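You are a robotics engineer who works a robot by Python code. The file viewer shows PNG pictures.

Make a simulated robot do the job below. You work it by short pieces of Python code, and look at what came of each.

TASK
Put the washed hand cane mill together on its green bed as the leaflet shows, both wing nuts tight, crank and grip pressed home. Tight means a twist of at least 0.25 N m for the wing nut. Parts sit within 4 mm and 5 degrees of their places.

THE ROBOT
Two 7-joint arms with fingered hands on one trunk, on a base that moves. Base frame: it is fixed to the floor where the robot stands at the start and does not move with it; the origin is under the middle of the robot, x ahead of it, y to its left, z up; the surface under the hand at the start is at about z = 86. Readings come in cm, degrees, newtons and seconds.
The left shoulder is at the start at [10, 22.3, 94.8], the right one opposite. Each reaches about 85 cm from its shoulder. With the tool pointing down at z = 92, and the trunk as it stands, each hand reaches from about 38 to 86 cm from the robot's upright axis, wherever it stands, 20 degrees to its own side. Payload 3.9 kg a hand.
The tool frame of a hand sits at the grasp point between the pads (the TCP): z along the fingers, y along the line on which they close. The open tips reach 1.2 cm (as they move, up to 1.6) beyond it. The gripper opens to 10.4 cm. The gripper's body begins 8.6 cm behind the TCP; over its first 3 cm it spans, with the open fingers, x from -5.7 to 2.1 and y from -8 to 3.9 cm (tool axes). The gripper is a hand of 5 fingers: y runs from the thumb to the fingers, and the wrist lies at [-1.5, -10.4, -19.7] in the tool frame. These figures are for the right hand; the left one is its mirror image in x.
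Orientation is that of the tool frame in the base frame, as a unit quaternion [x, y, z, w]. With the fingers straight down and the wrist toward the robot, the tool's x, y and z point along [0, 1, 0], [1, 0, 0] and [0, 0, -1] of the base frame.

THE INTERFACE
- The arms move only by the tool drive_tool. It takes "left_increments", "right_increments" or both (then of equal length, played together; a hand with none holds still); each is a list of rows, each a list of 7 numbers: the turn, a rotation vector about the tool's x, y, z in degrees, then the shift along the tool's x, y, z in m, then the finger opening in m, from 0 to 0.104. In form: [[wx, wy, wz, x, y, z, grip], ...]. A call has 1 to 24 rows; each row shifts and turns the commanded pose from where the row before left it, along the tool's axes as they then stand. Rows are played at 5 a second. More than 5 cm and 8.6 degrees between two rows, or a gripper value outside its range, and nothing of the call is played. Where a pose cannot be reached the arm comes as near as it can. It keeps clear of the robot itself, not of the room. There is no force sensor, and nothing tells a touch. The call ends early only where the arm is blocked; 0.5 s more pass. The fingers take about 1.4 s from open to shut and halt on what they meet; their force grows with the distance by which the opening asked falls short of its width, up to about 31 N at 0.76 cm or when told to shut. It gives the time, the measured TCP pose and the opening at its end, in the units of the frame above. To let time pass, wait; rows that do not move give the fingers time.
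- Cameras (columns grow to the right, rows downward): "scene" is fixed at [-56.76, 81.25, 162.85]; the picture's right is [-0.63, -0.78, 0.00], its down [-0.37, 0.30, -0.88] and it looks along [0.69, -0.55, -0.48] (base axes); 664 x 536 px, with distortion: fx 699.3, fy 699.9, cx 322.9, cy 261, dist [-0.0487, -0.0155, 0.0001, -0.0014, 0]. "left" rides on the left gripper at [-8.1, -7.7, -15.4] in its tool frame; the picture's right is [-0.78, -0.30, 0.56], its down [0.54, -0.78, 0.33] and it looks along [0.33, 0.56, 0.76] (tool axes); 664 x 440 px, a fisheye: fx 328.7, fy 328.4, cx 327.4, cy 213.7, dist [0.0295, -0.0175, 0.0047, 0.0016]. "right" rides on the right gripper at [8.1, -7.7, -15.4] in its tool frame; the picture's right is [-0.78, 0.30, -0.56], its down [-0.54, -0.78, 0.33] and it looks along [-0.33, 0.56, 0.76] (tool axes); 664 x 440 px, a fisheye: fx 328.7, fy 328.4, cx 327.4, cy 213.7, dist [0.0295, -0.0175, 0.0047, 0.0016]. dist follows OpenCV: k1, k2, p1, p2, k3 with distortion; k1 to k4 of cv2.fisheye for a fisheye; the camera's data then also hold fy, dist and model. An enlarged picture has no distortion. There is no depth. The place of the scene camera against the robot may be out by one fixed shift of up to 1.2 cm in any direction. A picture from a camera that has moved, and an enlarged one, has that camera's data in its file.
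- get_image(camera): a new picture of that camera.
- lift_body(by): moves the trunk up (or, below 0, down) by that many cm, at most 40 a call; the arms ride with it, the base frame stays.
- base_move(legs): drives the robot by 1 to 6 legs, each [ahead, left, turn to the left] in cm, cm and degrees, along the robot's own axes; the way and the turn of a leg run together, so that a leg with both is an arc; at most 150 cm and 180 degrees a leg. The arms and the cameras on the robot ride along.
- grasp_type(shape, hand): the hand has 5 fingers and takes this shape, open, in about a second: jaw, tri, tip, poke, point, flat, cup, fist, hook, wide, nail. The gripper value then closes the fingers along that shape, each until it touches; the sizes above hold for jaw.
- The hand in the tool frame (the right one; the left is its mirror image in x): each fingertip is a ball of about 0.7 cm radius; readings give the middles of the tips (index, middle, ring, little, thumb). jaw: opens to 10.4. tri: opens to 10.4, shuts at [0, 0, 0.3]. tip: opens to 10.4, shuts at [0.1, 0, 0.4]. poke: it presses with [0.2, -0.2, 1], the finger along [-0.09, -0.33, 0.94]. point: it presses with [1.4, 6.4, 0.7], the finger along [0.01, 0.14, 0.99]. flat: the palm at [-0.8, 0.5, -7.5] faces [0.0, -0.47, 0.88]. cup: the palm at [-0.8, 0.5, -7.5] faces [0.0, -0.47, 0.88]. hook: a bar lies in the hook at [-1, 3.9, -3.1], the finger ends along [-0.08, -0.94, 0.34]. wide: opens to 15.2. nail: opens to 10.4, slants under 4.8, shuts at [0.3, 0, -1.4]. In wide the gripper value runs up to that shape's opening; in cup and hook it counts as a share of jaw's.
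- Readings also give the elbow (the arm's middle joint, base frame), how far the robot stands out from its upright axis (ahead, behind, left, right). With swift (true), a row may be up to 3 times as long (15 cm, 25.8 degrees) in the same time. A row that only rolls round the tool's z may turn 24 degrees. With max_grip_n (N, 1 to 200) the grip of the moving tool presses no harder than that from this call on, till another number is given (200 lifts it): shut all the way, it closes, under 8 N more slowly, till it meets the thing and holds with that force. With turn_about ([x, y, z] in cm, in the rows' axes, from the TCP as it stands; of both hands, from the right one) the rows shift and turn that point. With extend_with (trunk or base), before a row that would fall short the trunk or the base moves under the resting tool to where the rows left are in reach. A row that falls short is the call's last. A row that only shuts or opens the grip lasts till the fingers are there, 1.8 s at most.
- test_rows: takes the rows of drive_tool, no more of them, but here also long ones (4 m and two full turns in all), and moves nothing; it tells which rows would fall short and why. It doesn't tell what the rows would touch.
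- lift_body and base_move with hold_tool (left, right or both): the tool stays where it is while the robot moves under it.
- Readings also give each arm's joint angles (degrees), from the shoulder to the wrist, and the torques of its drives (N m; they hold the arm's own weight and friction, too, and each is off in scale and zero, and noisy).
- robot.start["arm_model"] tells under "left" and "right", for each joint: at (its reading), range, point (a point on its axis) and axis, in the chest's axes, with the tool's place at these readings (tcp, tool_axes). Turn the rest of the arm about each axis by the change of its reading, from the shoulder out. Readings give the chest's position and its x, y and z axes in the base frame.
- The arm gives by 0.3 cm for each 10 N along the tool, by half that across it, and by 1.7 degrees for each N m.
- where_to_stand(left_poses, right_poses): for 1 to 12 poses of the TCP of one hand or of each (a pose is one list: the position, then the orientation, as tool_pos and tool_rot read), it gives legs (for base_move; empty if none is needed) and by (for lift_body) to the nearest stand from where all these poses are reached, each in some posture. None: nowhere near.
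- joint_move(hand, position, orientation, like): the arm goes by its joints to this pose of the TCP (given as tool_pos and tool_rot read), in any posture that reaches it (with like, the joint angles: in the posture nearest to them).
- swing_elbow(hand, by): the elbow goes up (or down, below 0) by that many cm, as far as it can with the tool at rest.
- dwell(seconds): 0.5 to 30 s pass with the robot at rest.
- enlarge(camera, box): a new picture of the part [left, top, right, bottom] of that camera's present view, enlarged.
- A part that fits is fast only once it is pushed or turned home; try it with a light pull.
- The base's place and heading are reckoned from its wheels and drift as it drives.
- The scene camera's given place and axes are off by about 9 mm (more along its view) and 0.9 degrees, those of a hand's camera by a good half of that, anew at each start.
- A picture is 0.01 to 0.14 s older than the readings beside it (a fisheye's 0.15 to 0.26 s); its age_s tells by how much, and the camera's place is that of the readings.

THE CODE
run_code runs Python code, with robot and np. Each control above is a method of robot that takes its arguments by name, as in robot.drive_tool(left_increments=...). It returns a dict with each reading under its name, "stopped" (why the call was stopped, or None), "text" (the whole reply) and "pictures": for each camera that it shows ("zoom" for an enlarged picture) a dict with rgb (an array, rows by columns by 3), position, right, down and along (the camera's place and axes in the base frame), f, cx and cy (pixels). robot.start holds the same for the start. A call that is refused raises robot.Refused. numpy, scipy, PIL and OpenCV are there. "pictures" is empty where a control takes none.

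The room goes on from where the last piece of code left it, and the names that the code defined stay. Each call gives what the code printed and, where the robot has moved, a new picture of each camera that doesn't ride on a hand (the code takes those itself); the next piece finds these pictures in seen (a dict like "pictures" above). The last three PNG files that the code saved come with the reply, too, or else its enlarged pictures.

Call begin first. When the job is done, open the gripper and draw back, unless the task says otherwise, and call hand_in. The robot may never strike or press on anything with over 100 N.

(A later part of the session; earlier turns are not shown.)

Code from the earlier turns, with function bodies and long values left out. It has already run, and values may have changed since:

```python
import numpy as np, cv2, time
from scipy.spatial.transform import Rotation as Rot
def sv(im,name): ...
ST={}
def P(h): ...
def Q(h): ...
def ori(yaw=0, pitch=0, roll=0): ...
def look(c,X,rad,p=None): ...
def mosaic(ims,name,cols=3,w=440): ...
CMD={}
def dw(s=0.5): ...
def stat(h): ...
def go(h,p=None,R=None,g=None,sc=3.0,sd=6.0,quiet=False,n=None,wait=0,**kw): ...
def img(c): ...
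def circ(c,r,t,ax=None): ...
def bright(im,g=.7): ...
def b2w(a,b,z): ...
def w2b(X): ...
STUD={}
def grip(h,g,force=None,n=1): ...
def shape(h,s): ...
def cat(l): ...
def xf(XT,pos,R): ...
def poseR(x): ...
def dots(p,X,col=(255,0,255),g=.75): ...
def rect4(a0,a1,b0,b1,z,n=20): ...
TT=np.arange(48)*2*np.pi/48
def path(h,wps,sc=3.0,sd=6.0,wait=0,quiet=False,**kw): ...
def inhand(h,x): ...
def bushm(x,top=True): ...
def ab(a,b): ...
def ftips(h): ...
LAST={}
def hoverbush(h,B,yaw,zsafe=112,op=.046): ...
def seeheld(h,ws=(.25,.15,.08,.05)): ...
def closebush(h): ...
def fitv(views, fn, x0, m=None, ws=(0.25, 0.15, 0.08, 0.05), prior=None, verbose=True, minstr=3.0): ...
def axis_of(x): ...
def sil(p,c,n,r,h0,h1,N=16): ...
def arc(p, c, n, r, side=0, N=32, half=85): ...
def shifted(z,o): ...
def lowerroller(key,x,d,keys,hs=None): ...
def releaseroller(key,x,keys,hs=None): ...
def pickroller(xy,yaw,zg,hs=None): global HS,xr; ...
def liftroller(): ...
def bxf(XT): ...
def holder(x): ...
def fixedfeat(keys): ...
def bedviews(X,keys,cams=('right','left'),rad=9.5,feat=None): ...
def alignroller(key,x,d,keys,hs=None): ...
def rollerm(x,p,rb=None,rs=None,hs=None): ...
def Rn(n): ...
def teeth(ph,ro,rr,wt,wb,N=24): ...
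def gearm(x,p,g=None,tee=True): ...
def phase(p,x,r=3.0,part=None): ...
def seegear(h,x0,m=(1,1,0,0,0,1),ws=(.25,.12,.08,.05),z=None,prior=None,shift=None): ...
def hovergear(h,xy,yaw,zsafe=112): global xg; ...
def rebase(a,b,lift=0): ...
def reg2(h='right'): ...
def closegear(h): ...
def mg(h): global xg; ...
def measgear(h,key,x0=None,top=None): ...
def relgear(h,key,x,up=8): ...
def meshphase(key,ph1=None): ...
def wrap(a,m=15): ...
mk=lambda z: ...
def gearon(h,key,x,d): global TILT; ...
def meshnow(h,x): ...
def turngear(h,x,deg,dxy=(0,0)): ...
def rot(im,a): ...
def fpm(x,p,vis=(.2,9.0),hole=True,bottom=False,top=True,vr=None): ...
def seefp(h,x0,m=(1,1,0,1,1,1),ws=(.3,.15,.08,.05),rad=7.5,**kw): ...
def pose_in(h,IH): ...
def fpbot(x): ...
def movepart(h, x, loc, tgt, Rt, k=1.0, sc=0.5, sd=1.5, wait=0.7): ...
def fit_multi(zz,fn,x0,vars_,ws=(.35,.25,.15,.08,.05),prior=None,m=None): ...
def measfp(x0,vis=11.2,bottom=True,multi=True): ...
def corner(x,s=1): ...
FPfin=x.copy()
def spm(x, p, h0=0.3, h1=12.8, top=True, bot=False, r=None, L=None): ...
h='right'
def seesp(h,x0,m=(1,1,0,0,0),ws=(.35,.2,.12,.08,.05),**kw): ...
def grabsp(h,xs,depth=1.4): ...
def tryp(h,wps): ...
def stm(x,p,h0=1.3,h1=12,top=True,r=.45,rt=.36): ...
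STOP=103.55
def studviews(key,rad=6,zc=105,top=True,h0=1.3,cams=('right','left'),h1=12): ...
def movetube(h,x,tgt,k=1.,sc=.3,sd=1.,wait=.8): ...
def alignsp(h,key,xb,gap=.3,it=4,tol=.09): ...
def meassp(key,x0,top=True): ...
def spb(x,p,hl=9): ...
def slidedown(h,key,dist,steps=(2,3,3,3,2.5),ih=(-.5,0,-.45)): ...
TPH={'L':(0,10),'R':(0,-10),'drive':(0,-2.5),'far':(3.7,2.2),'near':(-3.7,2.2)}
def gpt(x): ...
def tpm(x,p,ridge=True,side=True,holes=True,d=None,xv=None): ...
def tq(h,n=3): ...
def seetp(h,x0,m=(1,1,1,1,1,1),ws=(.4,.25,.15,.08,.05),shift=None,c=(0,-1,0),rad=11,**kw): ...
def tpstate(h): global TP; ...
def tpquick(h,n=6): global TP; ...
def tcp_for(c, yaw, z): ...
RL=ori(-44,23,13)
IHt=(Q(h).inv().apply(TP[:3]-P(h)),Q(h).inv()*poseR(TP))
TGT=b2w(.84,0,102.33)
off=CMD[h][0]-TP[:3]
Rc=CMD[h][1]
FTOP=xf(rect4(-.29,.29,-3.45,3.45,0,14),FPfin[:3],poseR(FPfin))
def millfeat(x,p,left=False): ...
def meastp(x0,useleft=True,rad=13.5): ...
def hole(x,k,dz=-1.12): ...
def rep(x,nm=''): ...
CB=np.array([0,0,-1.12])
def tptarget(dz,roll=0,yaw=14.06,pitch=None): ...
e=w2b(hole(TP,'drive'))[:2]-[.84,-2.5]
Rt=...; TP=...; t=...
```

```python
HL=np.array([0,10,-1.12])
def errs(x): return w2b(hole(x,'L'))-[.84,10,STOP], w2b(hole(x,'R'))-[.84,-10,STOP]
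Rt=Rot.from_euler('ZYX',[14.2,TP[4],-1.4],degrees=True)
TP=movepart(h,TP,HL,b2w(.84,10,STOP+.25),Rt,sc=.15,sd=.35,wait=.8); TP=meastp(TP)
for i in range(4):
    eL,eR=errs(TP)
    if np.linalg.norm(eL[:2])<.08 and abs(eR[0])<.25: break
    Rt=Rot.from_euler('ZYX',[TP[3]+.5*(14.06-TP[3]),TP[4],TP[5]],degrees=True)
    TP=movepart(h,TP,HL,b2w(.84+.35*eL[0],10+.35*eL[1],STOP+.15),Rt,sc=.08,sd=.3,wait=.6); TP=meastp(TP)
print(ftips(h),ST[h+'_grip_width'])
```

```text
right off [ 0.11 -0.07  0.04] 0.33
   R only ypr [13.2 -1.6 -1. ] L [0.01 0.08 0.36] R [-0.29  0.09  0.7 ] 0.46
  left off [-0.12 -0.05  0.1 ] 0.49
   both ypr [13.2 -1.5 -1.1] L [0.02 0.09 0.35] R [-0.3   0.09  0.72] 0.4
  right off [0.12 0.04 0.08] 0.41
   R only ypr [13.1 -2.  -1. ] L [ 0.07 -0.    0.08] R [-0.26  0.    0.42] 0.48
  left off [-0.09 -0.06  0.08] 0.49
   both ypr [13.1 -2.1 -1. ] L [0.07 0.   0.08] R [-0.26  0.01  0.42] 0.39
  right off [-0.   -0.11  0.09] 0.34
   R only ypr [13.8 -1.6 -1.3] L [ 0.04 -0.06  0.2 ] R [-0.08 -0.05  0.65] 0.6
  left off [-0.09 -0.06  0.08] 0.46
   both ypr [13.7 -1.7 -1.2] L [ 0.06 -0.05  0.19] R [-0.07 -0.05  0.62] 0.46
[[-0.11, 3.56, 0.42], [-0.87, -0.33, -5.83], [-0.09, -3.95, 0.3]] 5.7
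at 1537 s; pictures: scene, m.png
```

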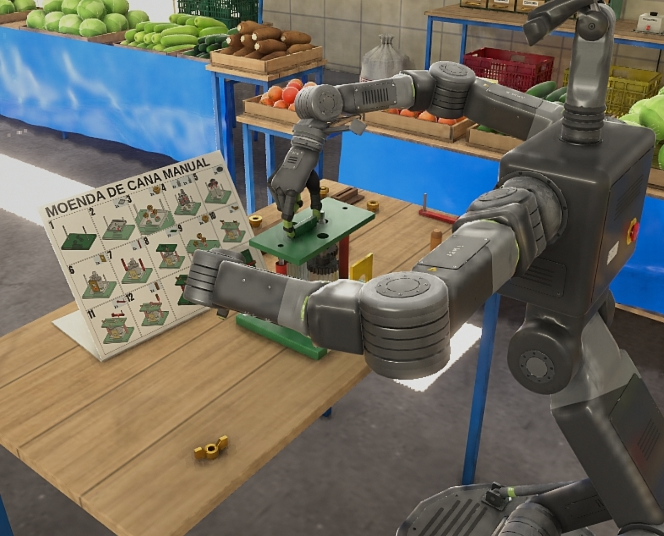

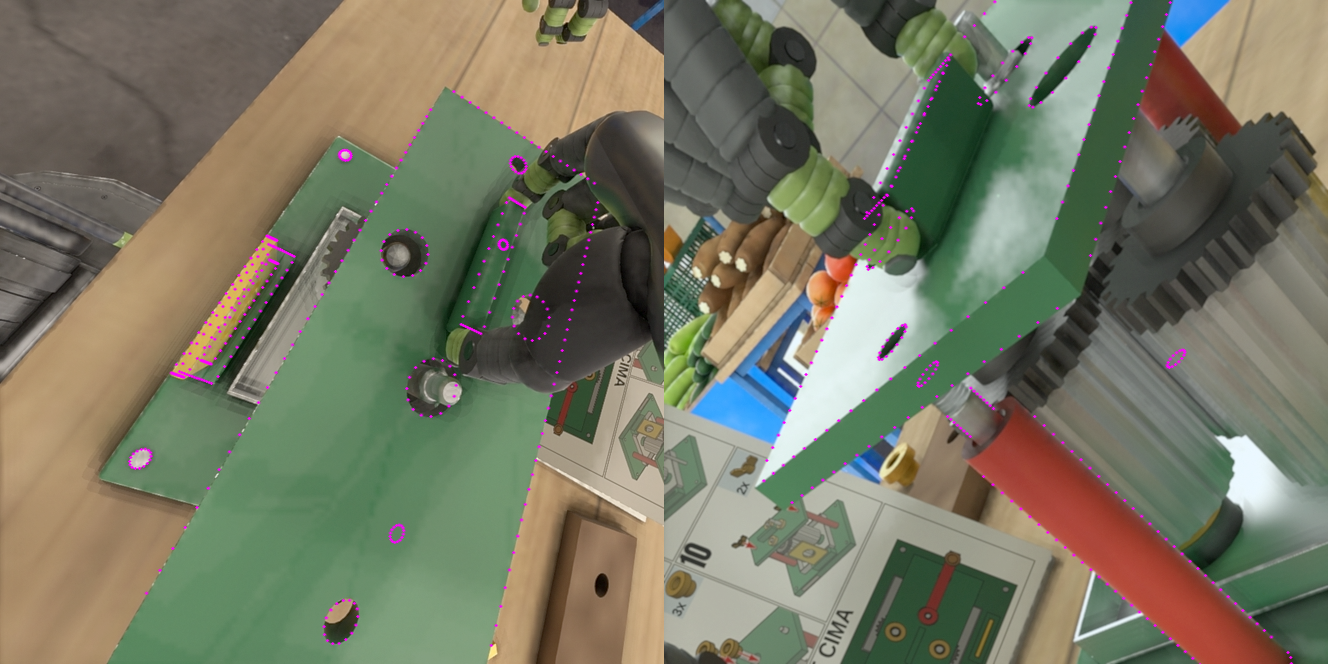

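```python
go(h,CMD[h][0]+[-.03,.02,-.5],sc=.12,wait=.6); TP[2]-=.5; TP=meastp(TP); print(ftips(h),ST[h+'_joint torques'])
zL=look(h,hole(TP,'L',0),1.8); zR=look(h,hole(TP,'R',0),1.8); mosaic([bright(zL['rgb']),bright(zR['rgb'])],'h.png',2,400)
```

```text
R t1539 [ 38.99   7.61 106.12] ypr [103.8  -5.1   4.3] g 5.7 e [ 0.13 -0.07  0.19] [-0.2  0.1 -0.3] q [104  -5 -93  66 118 -62 -22]
  right off [ 0.09 -0.02 -0.04] 0.4
   R only ypr [13.7 -1.8 -1.1] L [ 0.05 -0.06 -0.28] R [-0.08 -0.06  0.11] 0.6
  left off [-0.11 -0.06  0.09] 0.49
   both ypr [13.7 -1.8 -1.1] L [ 0.05 -0.06 -0.29] R [-0.07 -0.05  0.1 ] 0.46
[[-0.11, 3.56, 0.42], [-0.87, -0.33, -5.83], [-0.09, -3.95, 0.3]] [22.52, 1.09, 10.29, -1.96, 0.64, 1.05, 0.1]
Traceback (most recent call last):
  File "code205", line 2, in <module>
    zL=look(h,hole(TP,'L',0),1.8); zR=look(h,hole(TP,'R',0),1.8); mosaic([bright(zL['rgb']),bright(zR['rgb'])],'h.png',2,400)
                                                                                                   ~~^^^^^^^
TypeError: 'NoneType' object is not subscriptable
at 1539 s; pictures: scene, m.png
```

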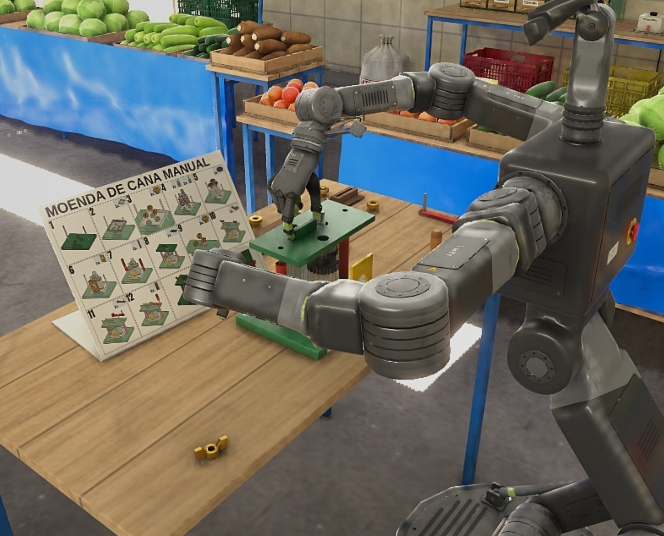

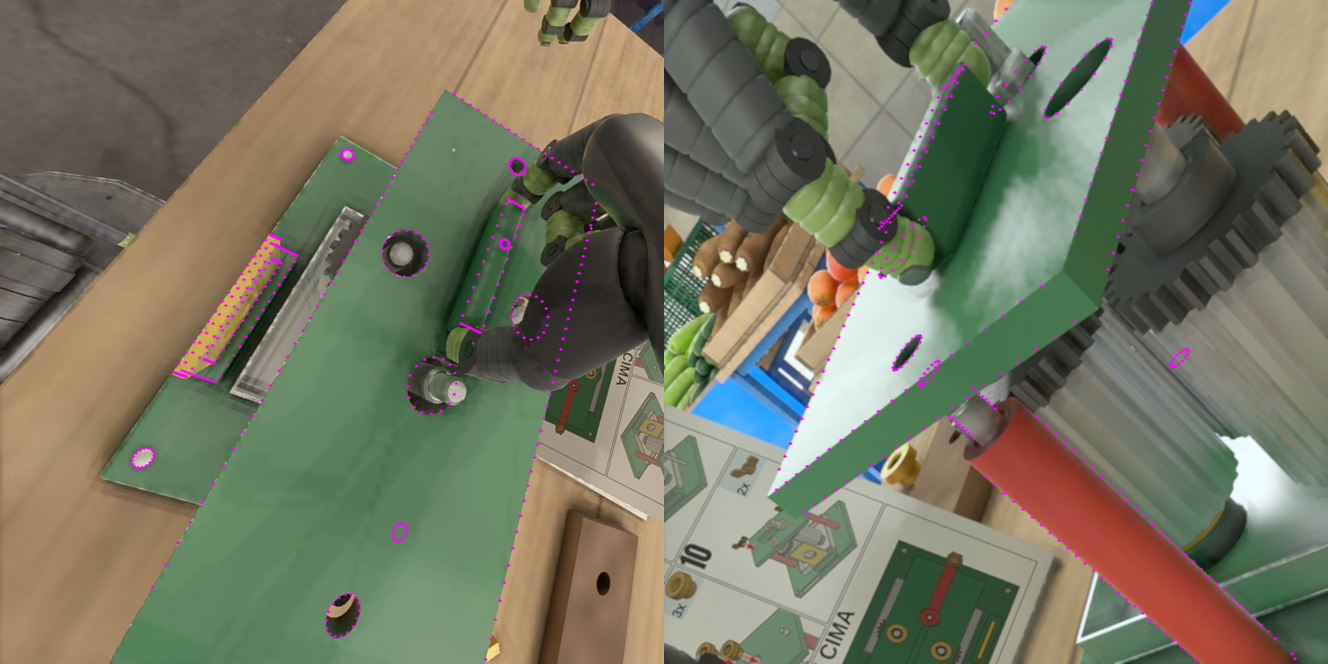

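```python
Rt=Rot.from_euler('ZYX',[13.95,TP[4],-.5],degrees=True)
TP=movepart(h,TP,HL,hole(TP,'L')+[0,0,-.35],Rt,sc=.1,sd=.2,wait=.6); TP=meastp(TP); stat(h); print(ftips(h),ST[h+'_joint torques'])
```

```text
right off [ 0.08 -0.06 -0.08] 0.38
   R only ypr [14.1 -1.7 -0.7] L [ 0.06 -0.02 -0.64] R [ 0.07 -0.02 -0.41] 0.5
  left off [-0.1  -0.07  0.07] 0.47
   both ypr [14.1 -1.7 -0.7] L [ 0.06 -0.02 -0.63] R [ 0.06 -0.02 -0.39] 0.42
R t1541 [ 39.11   7.69 105.8 ] ypr [104.2  -4.6   4.5] g 5.7 e [0.22 0.04 0.29] [-0.4  0.3 -0.1] q [103  -5 -93  66 118 -62 -23]
[[-0.11, 3.56, 0.42], [-0.87, -0.33, -5.83], [-0.09, -3.95, 0.3]] [22.51, 0.81, 10.34, -1.9, 0.66, 1.15, 0.09]
at 1541 s; pictures: scene, m.png
```

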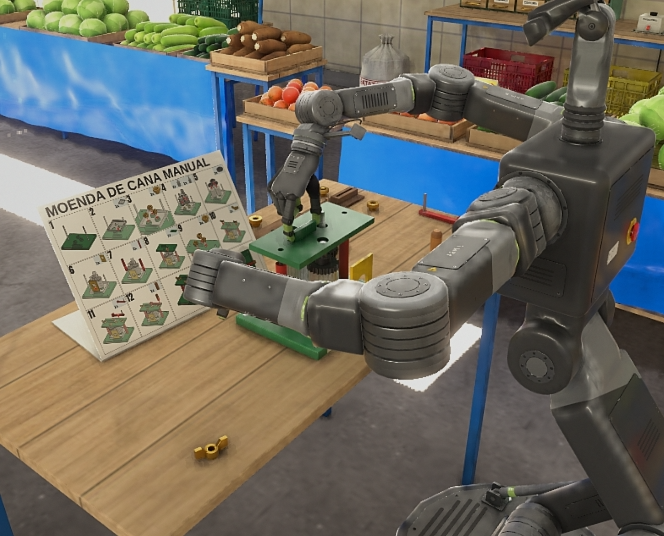

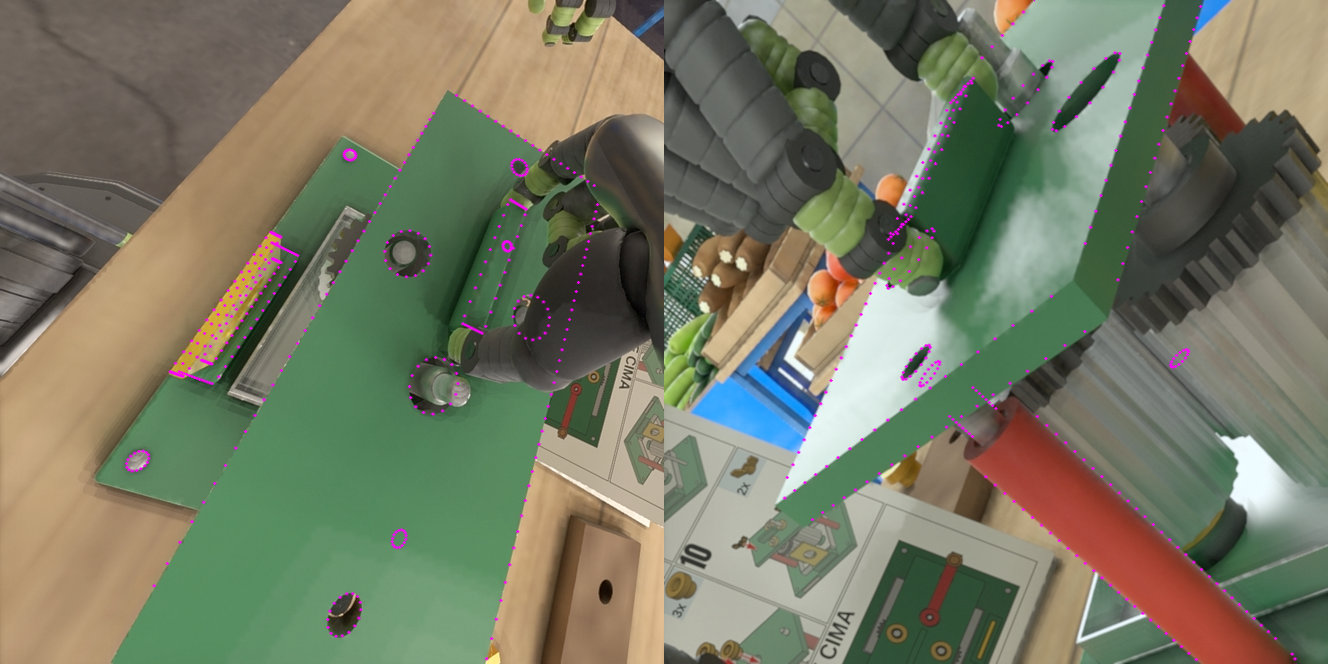

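```python
Rt=Rot.from_euler('ZYX',[14.06,-.9,-.2],degrees=True)
TP=movepart(h,TP,CB,b2w(.84,0,STOP-1.4),Rt,sc=.12,sd=.2,wait=.6); TP=meastp(TP); stat(h); print(ftips(h),ST[h+'_joint torques'])
eL,eR=errs(TP)
if max(eL[2],eR[2])<-1.05:
    Rt=Rot.from_euler('ZYX',[14.06,-.3,0],degrees=True)
    TP=movepart(h,TP,CB,b2w(.84,0,101.1),Rt,sc=.12,sd=.2,wait=.6); TP=meastp(TP); stat(h); print(ftips(h),ST[h+'_joint torques'])
```

```text
right off [0.01 0.03 0.02] 0.37
   R only ypr [14.2 -2.4  0.6] L [-0.04  0.03 -1.5 ] R [ 0.02  0.03 -1.7 ] 0.46
  left off [-0.08 -0.07  0.06] 0.42
   both ypr [14.1 -2.6  0.5] L [-0.04  0.03 -1.49] R [ 0.    0.03 -1.67] 0.41
R t1544 [ 38.9    7.59 104.77] ypr [104.1  -3.9   5. ] g 5.7 e [ 0.04 -0.06  0.12] [-0.1  0.1 -0.2] q [101  -4 -93  67 116 -61 -22]
[[-0.11, 3.56, 0.42], [-0.87, -0.33, -5.83], [-0.09, -3.95, 0.3]] [22.33, 0.62, 10.57, -1.04, 0.78, 1.07, 0.11]
  right off [ 0.03 -0.01 -0.03] 0.41
   R only ypr [14.6 -0.1  0. ] L [-0.1  -0.01 -2.24] R [ 0.09 -0.01 -2.24] 0.5
  left off [-0.08 -0.09  0.05] 0.43
   both ypr [14.6 -0.1 -0.1] L [-0.1   0.01 -2.26] R [ 0.09  0.01 -2.24] 0.42
R t1547 [ 39.1    7.69 104.08] ypr [104.4  -4.5   7.1] g 5.7 e [0.11 0.01 0.32] [-0.1 -0.2 -0. ] q [100  -5 -92  64 118 -63 -24]
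[[-0.11, 3.56, 0.42], [-0.87, -0.33, -5.83], [-0.09, -3.95, 0.3]] [22.37, 0.74, 10.09, -0.95, 0.79, 1.08, 0.1]
at 1547 s; pictures: scene, m.png
```

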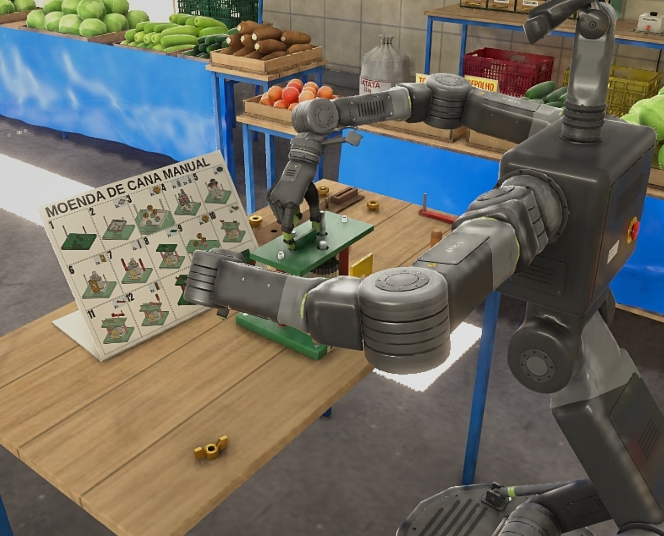

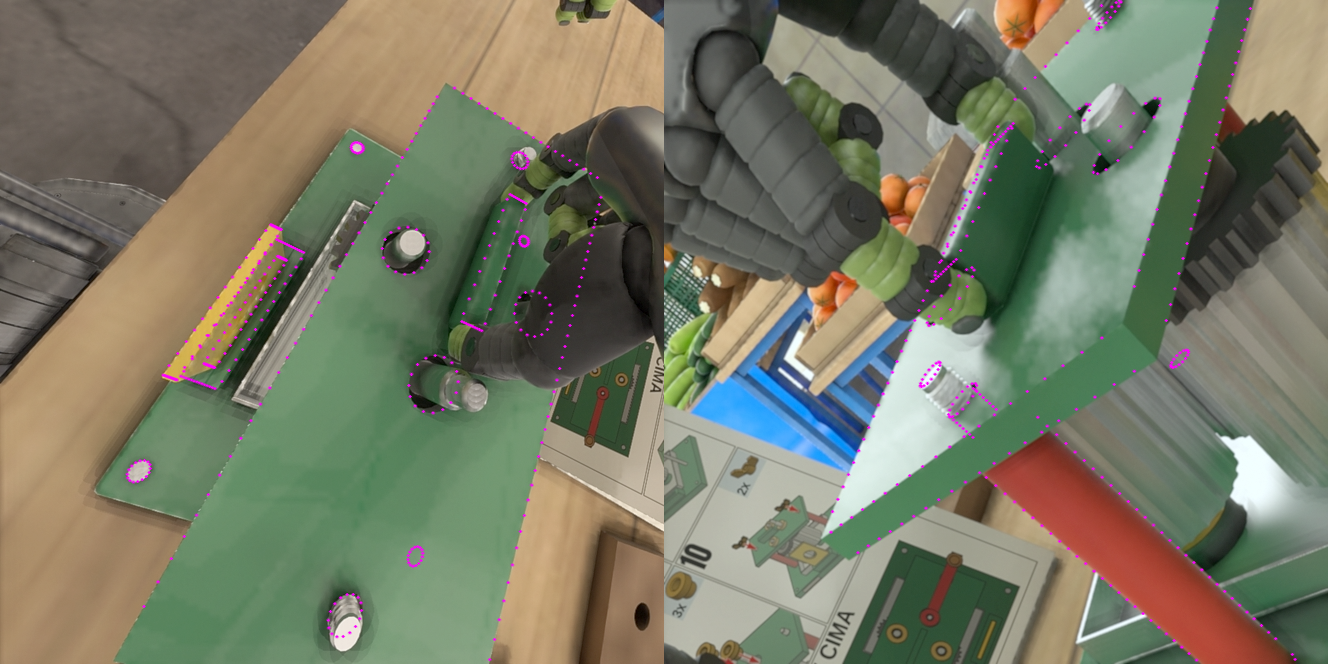

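```python
go(h,CMD[h][0]+[0,0,-.3],sc=.1,wait=.5); print(ST[h+'_joint torques'])
grip(h,.061,force=8); grip(h,.069,force=200); dw(); print(ftips(h))
go(h,CMD[h][0]+np.r_[ab(0,.1),2.0],sc=.4,wait=.5); go(h,CMD[h][0]+np.r_[ab(0,.5),6],sc=1,wait=.6)
TP=meastp(np.r_[b2w(.84,0,102.3),14.06,0,0]); TPfin=TP.copy(); print(TP)
```

```text
R t1548 [ 39.06   7.62 104.09] ypr [104.2  -4.4   7.5] g 5.7 e [ 0.07 -0.06  0.63] [-0.1  0.3 -0.1] q [ 99  -5 -92  63 118 -63 -24]
[18.99, 0.51, 6.59, -0.9, 0.18, 0.06, -0.02]
[[-0.11, 3.98, 0.42], [-0.91, -0.36, -5.44], [-0.03, -4.24, 0.31]]
R t1553 [ 39.08   7.73 105.7 ] ypr [104.1  -4.5   7.6] g 6.78 e [ 0.12 -0.04  0.24] [-0.2  0.4 -0.3] q [100  -6 -90  62 118 -65 -24]
R t1556 [ 38.87   8.25 111.73] ypr [104.3  -4.3   7.3] g 6.78 e [ 0.02 -0.01  0.27] [ 0.1  0.1 -0. ] q [105  -8 -87  57 120 -71 -24]
  right off [-0.04 -0.11  0.02] 0.39
   R only ypr [14.5  0.1 -0.1] L [-0.07 -0.   -2.35] R [ 0.09 -0.   -2.31] 0.68
  left off [ 0.01 -0.06 -0.09] 0.49
   both ypr [14.5 -0.1  0.1] L [-0.07 -0.   -2.25] R [ 0.08 -0.   -2.29] 0.48
[ 39.86   4.47 102.4   14.49  -0.06   0.12]
at 1556 s; pictures: scene, m.png
```

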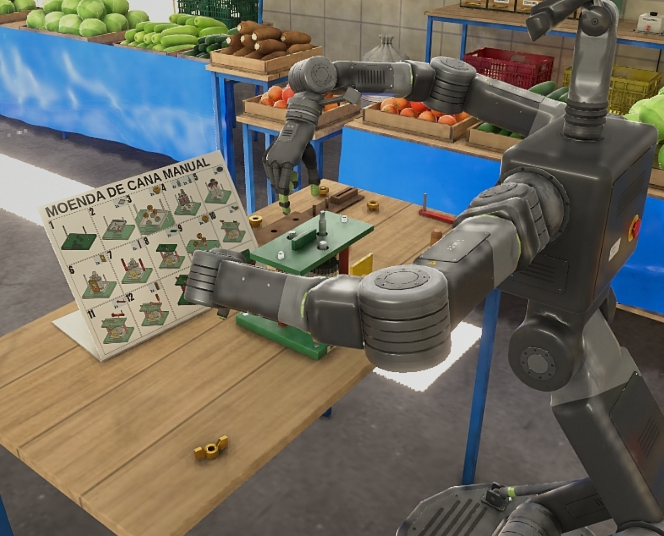

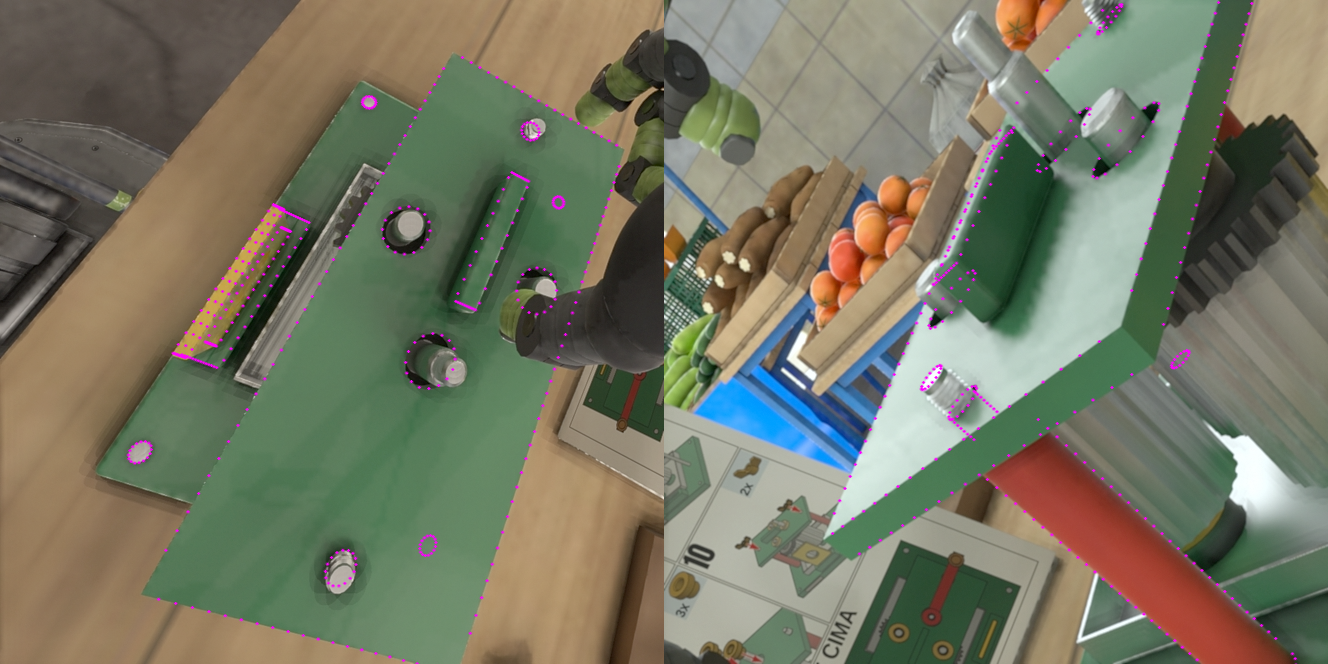

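```python
path(h,[(np.r_[CMD[h][0][:2],114],ori(100)),(np.r_[ab(46,-30),113],ori(50))],wait=.5); shape(h,'tri')
path('left',[(np.r_[ab(39,21),108],ori(-30)),(np.r_[ab(41,14),110],ori(-28))],wait=.5)
B=hoverbush(h,[69.65,-38.95,88.1],10,zsafe=104)
sv(dots(LAST['z'],bushm(np.r_[B,0,0,0])[0]),'m.png')
```

```text
R t1560 [ 52.16 -18.09 113.49] ypr [49.8 -0.5  0.3] g 6.78 e [ 0.25 -0.16  0.49] [-0.2  0.5 -0.2] q [ 121   39 -103  101   97  -58   28]
L t1564 [ 36.35  23.38 109.96] ypr [-28.2  -0.1  -0.2] g 3.76 e [-0.03 -0.16 -0.04] [-0.1  0.2 -0.2] q [ 73  76 -49 103 101 -78 -15]
R t1570 [ 69.55 -38.75  92.43] ypr [ 9.6 -0.3 -0.2] g 4.53 e [-0.1   0.2   0.33] [-0.3  0.2 -0.4] q [ 101   48 -117   80   72  -42   48]
({'L': [55.5, 56.1, 49.0], 'R': [36.0, 36.6, 29.9]}, 'elbow z 122')
circle [69.643, -38.823, 88.1, 1.645] inl 0.44 med 0.002
circle [69.67, -38.874, 88.1, 1.645] inl 0.44 med 0.002
  servo [ 0.29 -0.04]
circle [69.652, -38.877, 88.1, 1.645] inl 0.44 med 0.002
  servo [-0.01 -0.04]
R t1574 [ 69.66 -38.97  87.93] ypr [ 9.6 -0.3 -0.2] g 4.53 e [ 0.01 -0.21  0.1 ] [-0.3  0.2 -0.4] q [  98   47 -120   78   69  -38   52]
circle [69.662, -38.95, 88.1, 1.645] inl 0.44 med 0.002
  servo [ 0.02 -0.05]
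R t1574 [ 69.66 -38.97  87.93] ypr [ 9.6 -0.3 -0.2] g 4.53 e [ 0.01 -0.21  0.1 ] [-0.3  0.2 -0.4] q [  98   47 -120   78   69  -38   52]
at 1574 s; pictures: scene, m.png
```

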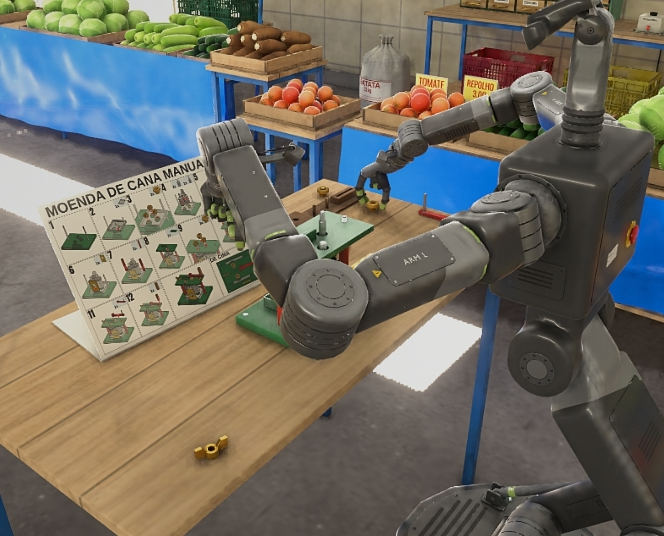

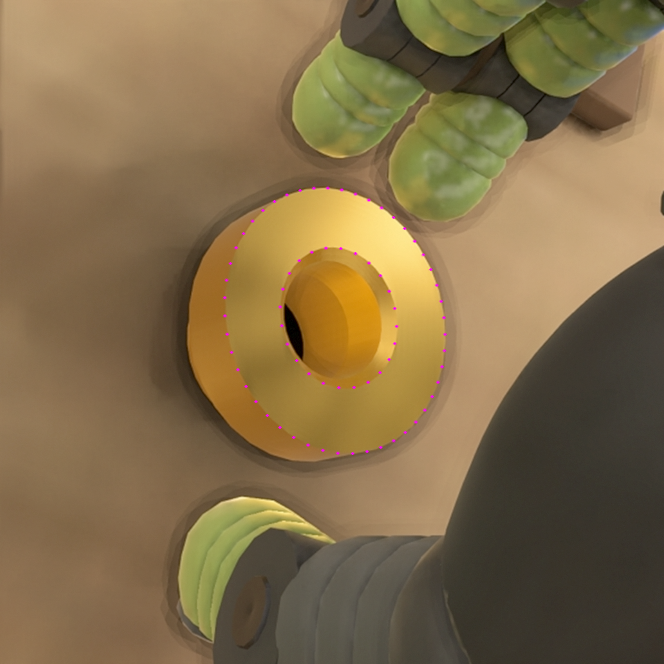

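```python
go(h,CMD[h][0]+[0,0,.12],sc=.1,wait=.5)
xb=closebush(h); R=ori(24); HD=hole(TPfin,'drive',0)
path(h,[(np.r_[CMD[h][0][:2],104],CMD[h][1]),(np.r_[ab(50,-32),111.5],R),(np.r_[HD[:2],111.5],R),(np.r_[HD[:2],110.3],R)],sc=2.2,wait=.7)
xb=seeheld(h); print(inhand(h,xb)[0]); zr=look(h,HD+[0,0,4],7); zl=look('left',HD+[0,0,4],7)
mosaic([dots(z,np.vstack([bushm(xb)[0],tpm(TPfin,z)[0]])) for z in (zr,zl)],'m.png',2,664)
```

```text
R t1576 [ 69.67 -38.87  88.17] ypr [ 9.6 -0.3 -0.2] g 4.53 e [ 0.02 -0.11  0.22] [-0.3  0.2 -0.4] q [  98   47 -120   78   69  -38   52]
2.75 [[0.91, 1.94, 0.38], [-0.94, 1.89, 0.36], [-0.01, -2.21, 0.23]]
fit [69.482, -38.927, 89.835, 0.0, 0.258, 0.694] inl 0.79 med 0.003
in hand [-0.19 -0.23 -0.06] 2.75
R t1590 [ 40.35   2.   110.59] ypr [23.7 -0.3 -0. ] g 2.56 e [-0.13 -0.05  0.29] [-0.1  0.2 -0.3] q [ 125   -1 -102   93   85  -72   88]
fit [40.322, 1.921, 110.581, 0.0, -0.244, -0.386] inl 0.82 med 0.004
[-0.06 -0.06  0.01]
at 1590 s; pictures: scene, m.png
```

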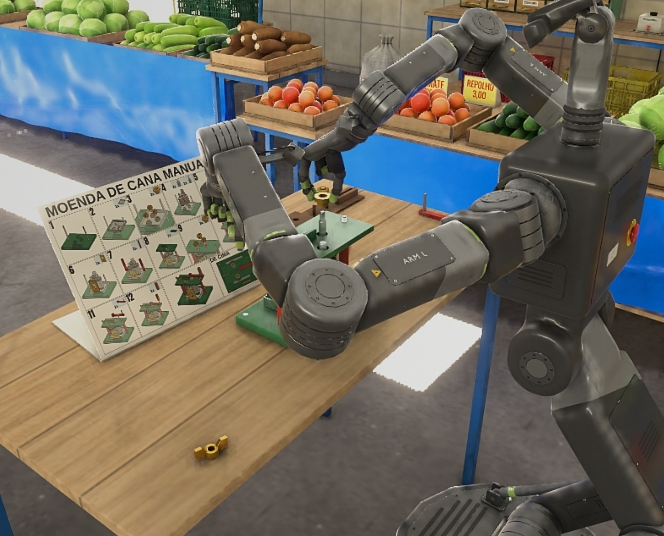

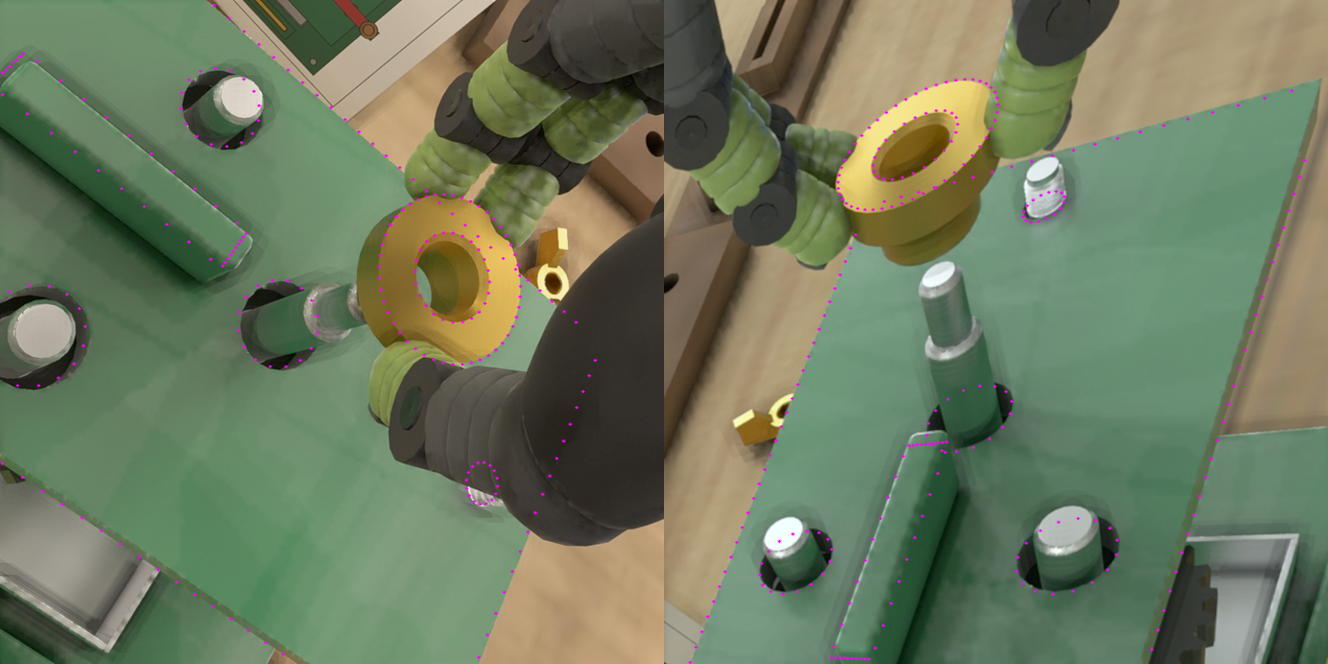

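```python
TPfin=np.r_[39.86,4.47,102.37,14.45,0,0]
def plateviews(X,rad=5,cams=('right','left'),keys=None):
    out=[]
    for c in cams:
        p=img(c); zb=look(c,(TPfin[:3]+X*[1,1,0]+[0,0,102.4])/2,9,p); z=look(c,X,rad,p)
        if zb is None or z is None: continue
        o=fitv([zb],lambda o,p:tpm(TPfin+np.r_[o,0,0,0],p,ridge=False,xv=TPfin),np.zeros(3),ws=(.35,.2,.1,.06),prior=[.25,.25,.25],verbose=False); print('  ',c,'off',o.round(2),round(fitv.inl,2))
        out.append(shifted(z,o)); LAST['zb'+c]=shifted(zb,o); LAST['o'+c]=o
    return out
def fitbush(zz,x0): return fitv(zz,lambda x,p:bushm(x),x0,[1,1,1,0,1,1],ws=(.3,.15,.08,.05),prior=[.3,.3,.3,1,6,6],verbose=False)
zz=plateviews(HD+[0,0,5]); xb=fitbush(zz,xb); print(xb)
zb=[LAST['zbright'],LAST['zbleft']]; SH={}
for k in ('near','far'):
    SH[k]=fitv(zb,lambda x,p:circ(x[:3],x[3],TT[::2]),np.r_[hole(TPfin,k,0)[:2],103.55,.58],ws=(.25,.15,.08,.05),prior=[.2,.2,.2,.1]); print(k,SH[k][:3]-hole(TPfin,k,0))
SH['drive']=fitv(zz,lambda x,p:cat([sil(p,x[:3],np.array([0,0,1.]),.53,-1.6,-.2,10),sil(p,x[:3],np.array([0,0,1.]),.69,-4.3,-2.1,16)]+([circ(x[:3],.42,TT[::2])] if p is zz[1] else [])),np.r_[HD[:2],106.9],ws=(.25,.15,.08,.05),prior=[.2,.2,.2]); print(SH['drive']-HD)
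mosaic([dots(z,np.vstack([bushm(xb)[0],circ(SH['drive'],.42,TT[::2])[0]]+[circ(SH[k][:3],SH[k][3],TT[::2])[0] for k in ('near','far')])) for z in zb],'m.png',2,664)
```

```text
right off [ 0.03 -0.1  -0.04] 0.54
   left off [ 0.01 -0.08  0.05] 0.52
[ 40.39   1.97 110.46   0.    -0.82  -1.11]
fit [35.7, 5.66, 103.44, 0.58] inl 0.69 med 0.007
near [-0.03 -0.02  1.07]
fit [42.92, 7.47, 103.58, 0.57] inl 0.94 med 0.002
far [ 0.03 -0.05  1.21]
fit [40.44, 1.99, 107.11] inl 0.66 med 0.013
[-0.04 -0.06  4.72]
at 1590 s; pictures: m.png
```

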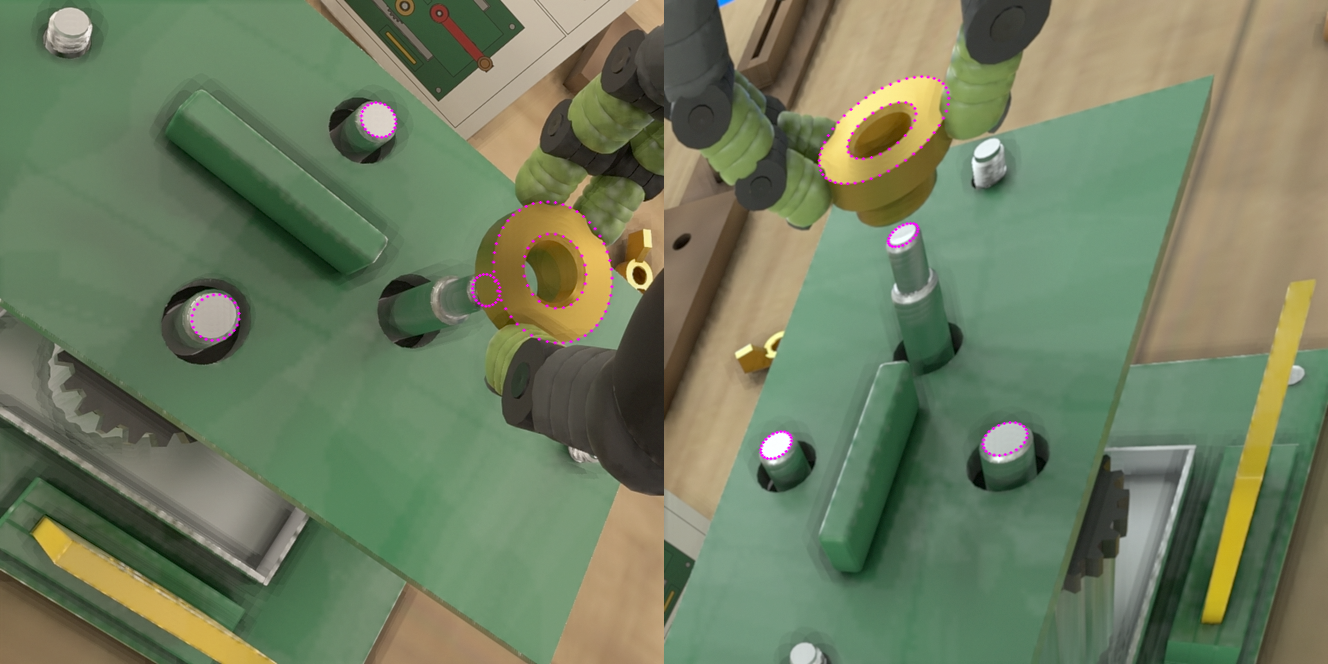

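```python
def bushto(h,xb,tgt,sc=.3,k=0):
    n=poseR(xb).apply([0,0,1.]); D=Rot.from_rotvec(k*np.cross(n,[0,0,1])); bot=xb[:3]-n*2.1
    go(h,D.apply(CMD[h][0]-bot)+tgt,D*CMD[h][1],sc=sc,sd=1,wait=.6,quiet=True)
    x0=np.r_[tgt+D.apply(n)*2.1,0,xb[4]*(1-k),xb[5]*(1-k)]; zz=plateviews(x0[:3]-[0,0,.8],4); LAST['zz']=zz
    x=fitbush(zz,x0); b=x[:3]-poseR(x).apply([0,0,2.1]); print('  bush',x.round(2),'bottom err',(b-tgt).round(2),'lag',(P(h)-CMD[h][0]).round(2),ftips(h))
    mosaic([dots(z,bushm(x)[0]) for z in zz],'m.png',2,500); return x,b-tgt
S=SH['drive'][:2]
for zt in (107.4,105.5,104.2,102.75):
    xb,e=bushto(h,xb,np.r_[S,zt],sc=.25,k=.5 if zt>107 else 0)
    if e[2]>.3 or np.linalg.norm(e[:2])>.25: break
```

```text
right off [ 0.04 -0.05  0.09] 0.52
   left off [ 0.03 -0.08  0.03] 0.5
  bush [ 40.67   2.24 109.57   0.     0.35  -0.81] bottom err [0.21 0.22 0.07] lag [0.11 0.15 0.37] [[0.91, 1.94, 0.38], [-0.94, 1.89, 0.36], [-0.04, -2.14, 0.28]]
at 1592 s; pictures: scene, m.png
```

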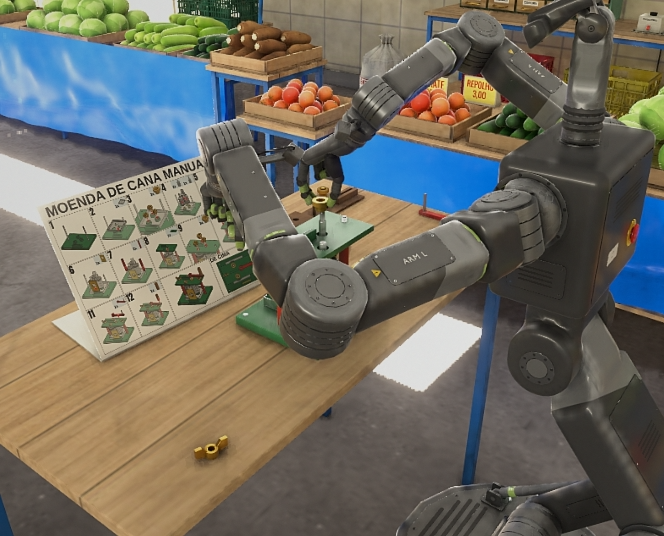

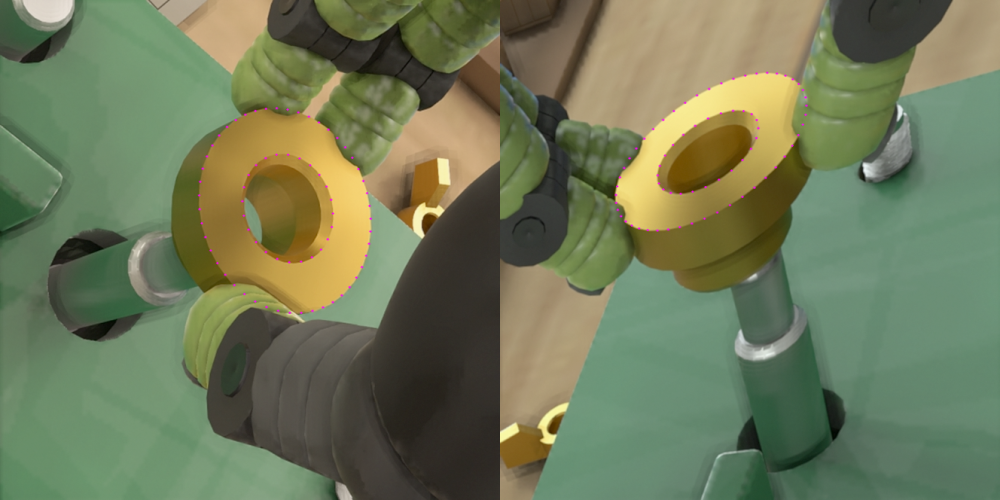

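```python
def centre(h,xb,e,S,zt,tol=.1,it=4):
    for i in range(it):
        if np.linalg.norm(e[:2])<tol: break
        xb,_=bushto(h,xb,np.r_[S+.4*e[:2],zt],sc=.12); e=xb[:3]-poseR(xb).apply([0,0,2.1])-np.r_[S,zt]
    return xb,e
def down(h,xb,S,zt,sc=.2):
    b=xb[:3]-poseR(xb).apply([0,0,2.1]); xb,_=bushto(h,xb,np.r_[S+.6*(b[:2]-S),zt],sc=sc); e=xb[:3]-poseR(xb).apply([0,0,2.1])-np.r_[S,zt]; print('  -> err',e.round(2)); return xb,e
xb,e=centre(h,xb,e,S,107.35)
for zt in (105.5,104.2,102.75):
    xb,e=down(h,xb,S,zt)
    if e[2]>.3 or np.linalg.norm(e[:2])>.25: break
    if zt==105.5: xb,e=centre(h,xb,e,S,105.5,tol=.12,it=2)
```

```text
right off [ 0.02 -0.07 -0.01] 0.5
   left off [ 0.02 -0.08  0.04] 0.49
  bush [ 40.58   1.99 109.42   0.     0.41  -0.8 ] bottom err [ 0.04 -0.12 -0.03] lag [0.16 0.05 0.31] [[0.91, 1.94, 0.38], [-0.94, 1.89, 0.36], [-0.04, -2.14, 0.28]]
   right off [-0.02 -0.09 -0.04] 0.5
   left off [ 0.01 -0.08  0.04] 0.51
  bush [ 40.46   2.04 109.48   0.     0.33  -0.81] bottom err [-0.05  0.02  0.03] lag [0.16 0.12 0.29] [[0.91, 1.94, 0.38], [-0.94, 1.89, 0.36], [-0.04, -2.14, 0.28]]
   right off [ 0.01 -0.05 -0.05] 0.51
   left off [ 0.03 -0.09  0.03] 0.47
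  bush [ 40.52   2.06 107.5    0.     1.49  -0.08] bottom err [ 0.02  0.05 -0.1 ] lag [0.15 0.01 0.2 ] [[0.91, 1.94, 0.38], [-0.94, 1.89, 0.36], [0.03, -2.18, 0.22]]
  -> err [ 0.02  0.06 -0.1 ]
   right off [-0.05 -0.1   0.02] 0.48
   left off [ 0.02 -0.08  0.04] 0.49
  bush [ 40.38   2.05 106.25   0.     0.08  -0.92] bottom err [-0.08 -0.02 -0.05] lag [0.12 0.09 0.24] [[0.91, 1.94, 0.38], [-0.94, 1.89, 0.36], [0.01, -2.2, 0.32]]
  -> err [-0.07  0.02 -0.05]
   right off [-0.   -0.18 -0.07] 0.5
   left off [ 0.02 -0.09  0.04] 0.48
  bush [ 40.4    2.03 104.93   0.     0.79   0.27] bottom err [-0.03  0.04  0.08] lag [0.06 0.02 0.37] [[0.91, 1.94, 0.38], [-0.94, 1.89, 0.36], [0.1, -2.21, 0.31]]
  -> err [-0.07  0.05  0.08]
at 1601 s; pictures: scene, m.png
```

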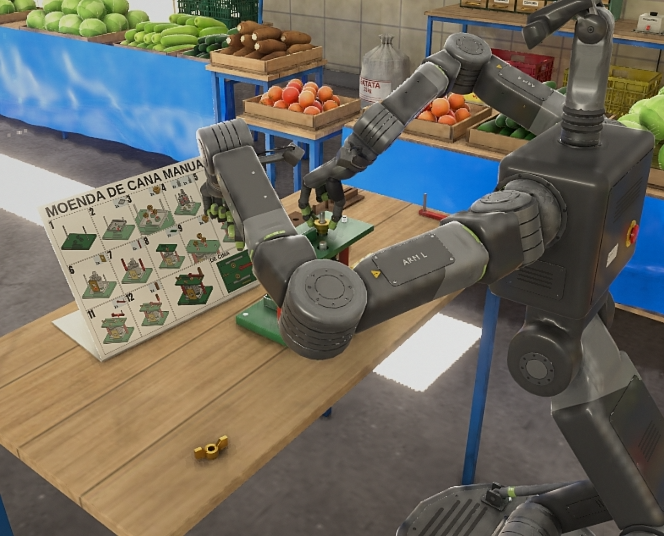

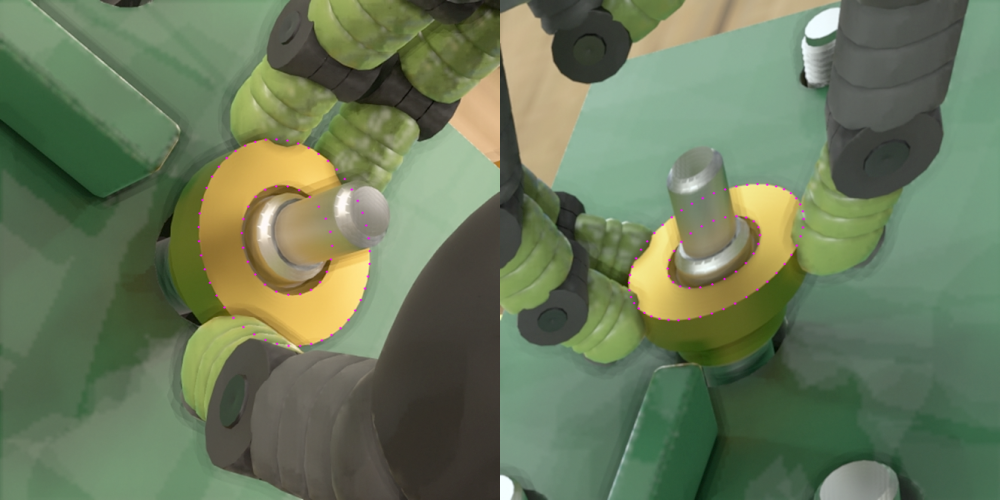

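```python
def seatbush(h,xb,key):
    S=hole(TPfin,key,0)[:2]
    xb,e=down(h,xb,S,101.95,sc=.12)
    if e[2]>.25: return xb,False
    xb,e=down(h,xb,S,101.42,sc=.12)
    if e[2]>.35: return xb,False
    grip(h,.042,force=200); dw(); go(h,CMD[h][0]+[0,0,2],sc=.6,quiet=True); go(h,CMD[h][0]+[0,0,4.5],sc=1.2,wait=.6,quiet=True)
    zz=plateviews(np.r_[S,103],4); x=fitbush(zz,np.r_[S,103.4,0,0,0]); print('seated',x.round(2),(x[:2]-S).round(2)); mosaic([dots(z,bushm(x)[0]) for z in zz],'m.png',2,500); return x,True
xb,ok=seatbush(h,xb,'drive'); UB={'drive':xb}
```

```text
right off [ 0.02 -0.14  0.07] 0.48
   left off [ 0.02 -0.07  0.04] 0.45
  bush [ 40.48   2.11 104.12   0.     0.17  -1.17] bottom err [0.06 0.02 0.07] lag [0.11 0.22 0.36] [[0.91, 1.94, 0.38], [-0.94, 1.89, 0.36], [-0.01, -2.2, 0.21]]
  -> err [-0.01  0.01  0.07]
   right off [ 0.05 -0.08  0.05] 0.48
   left off [-0.02 -0.02  0.03] 0.4
  bush [ 40.55   2.06 103.55   0.     0.07  -0.27] bottom err [ 0.07 -0.    0.03] lag [0.14 0.05 0.39] [[0.91, 1.94, 0.38], [-0.94, 1.89, 0.36], [0.14, -2.29, 0.29]]
  -> err [0.06 0.   0.03]
   right off [-0.08 -0.06 -0.02] 0.49
   left off [-0.02 -0.03  0.04] 0.53
seated [ 40.54   2.06 103.23   0.    -0.5   -0.31] [0.06 0.01]
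at 1611 s; pictures: scene, m.png
```

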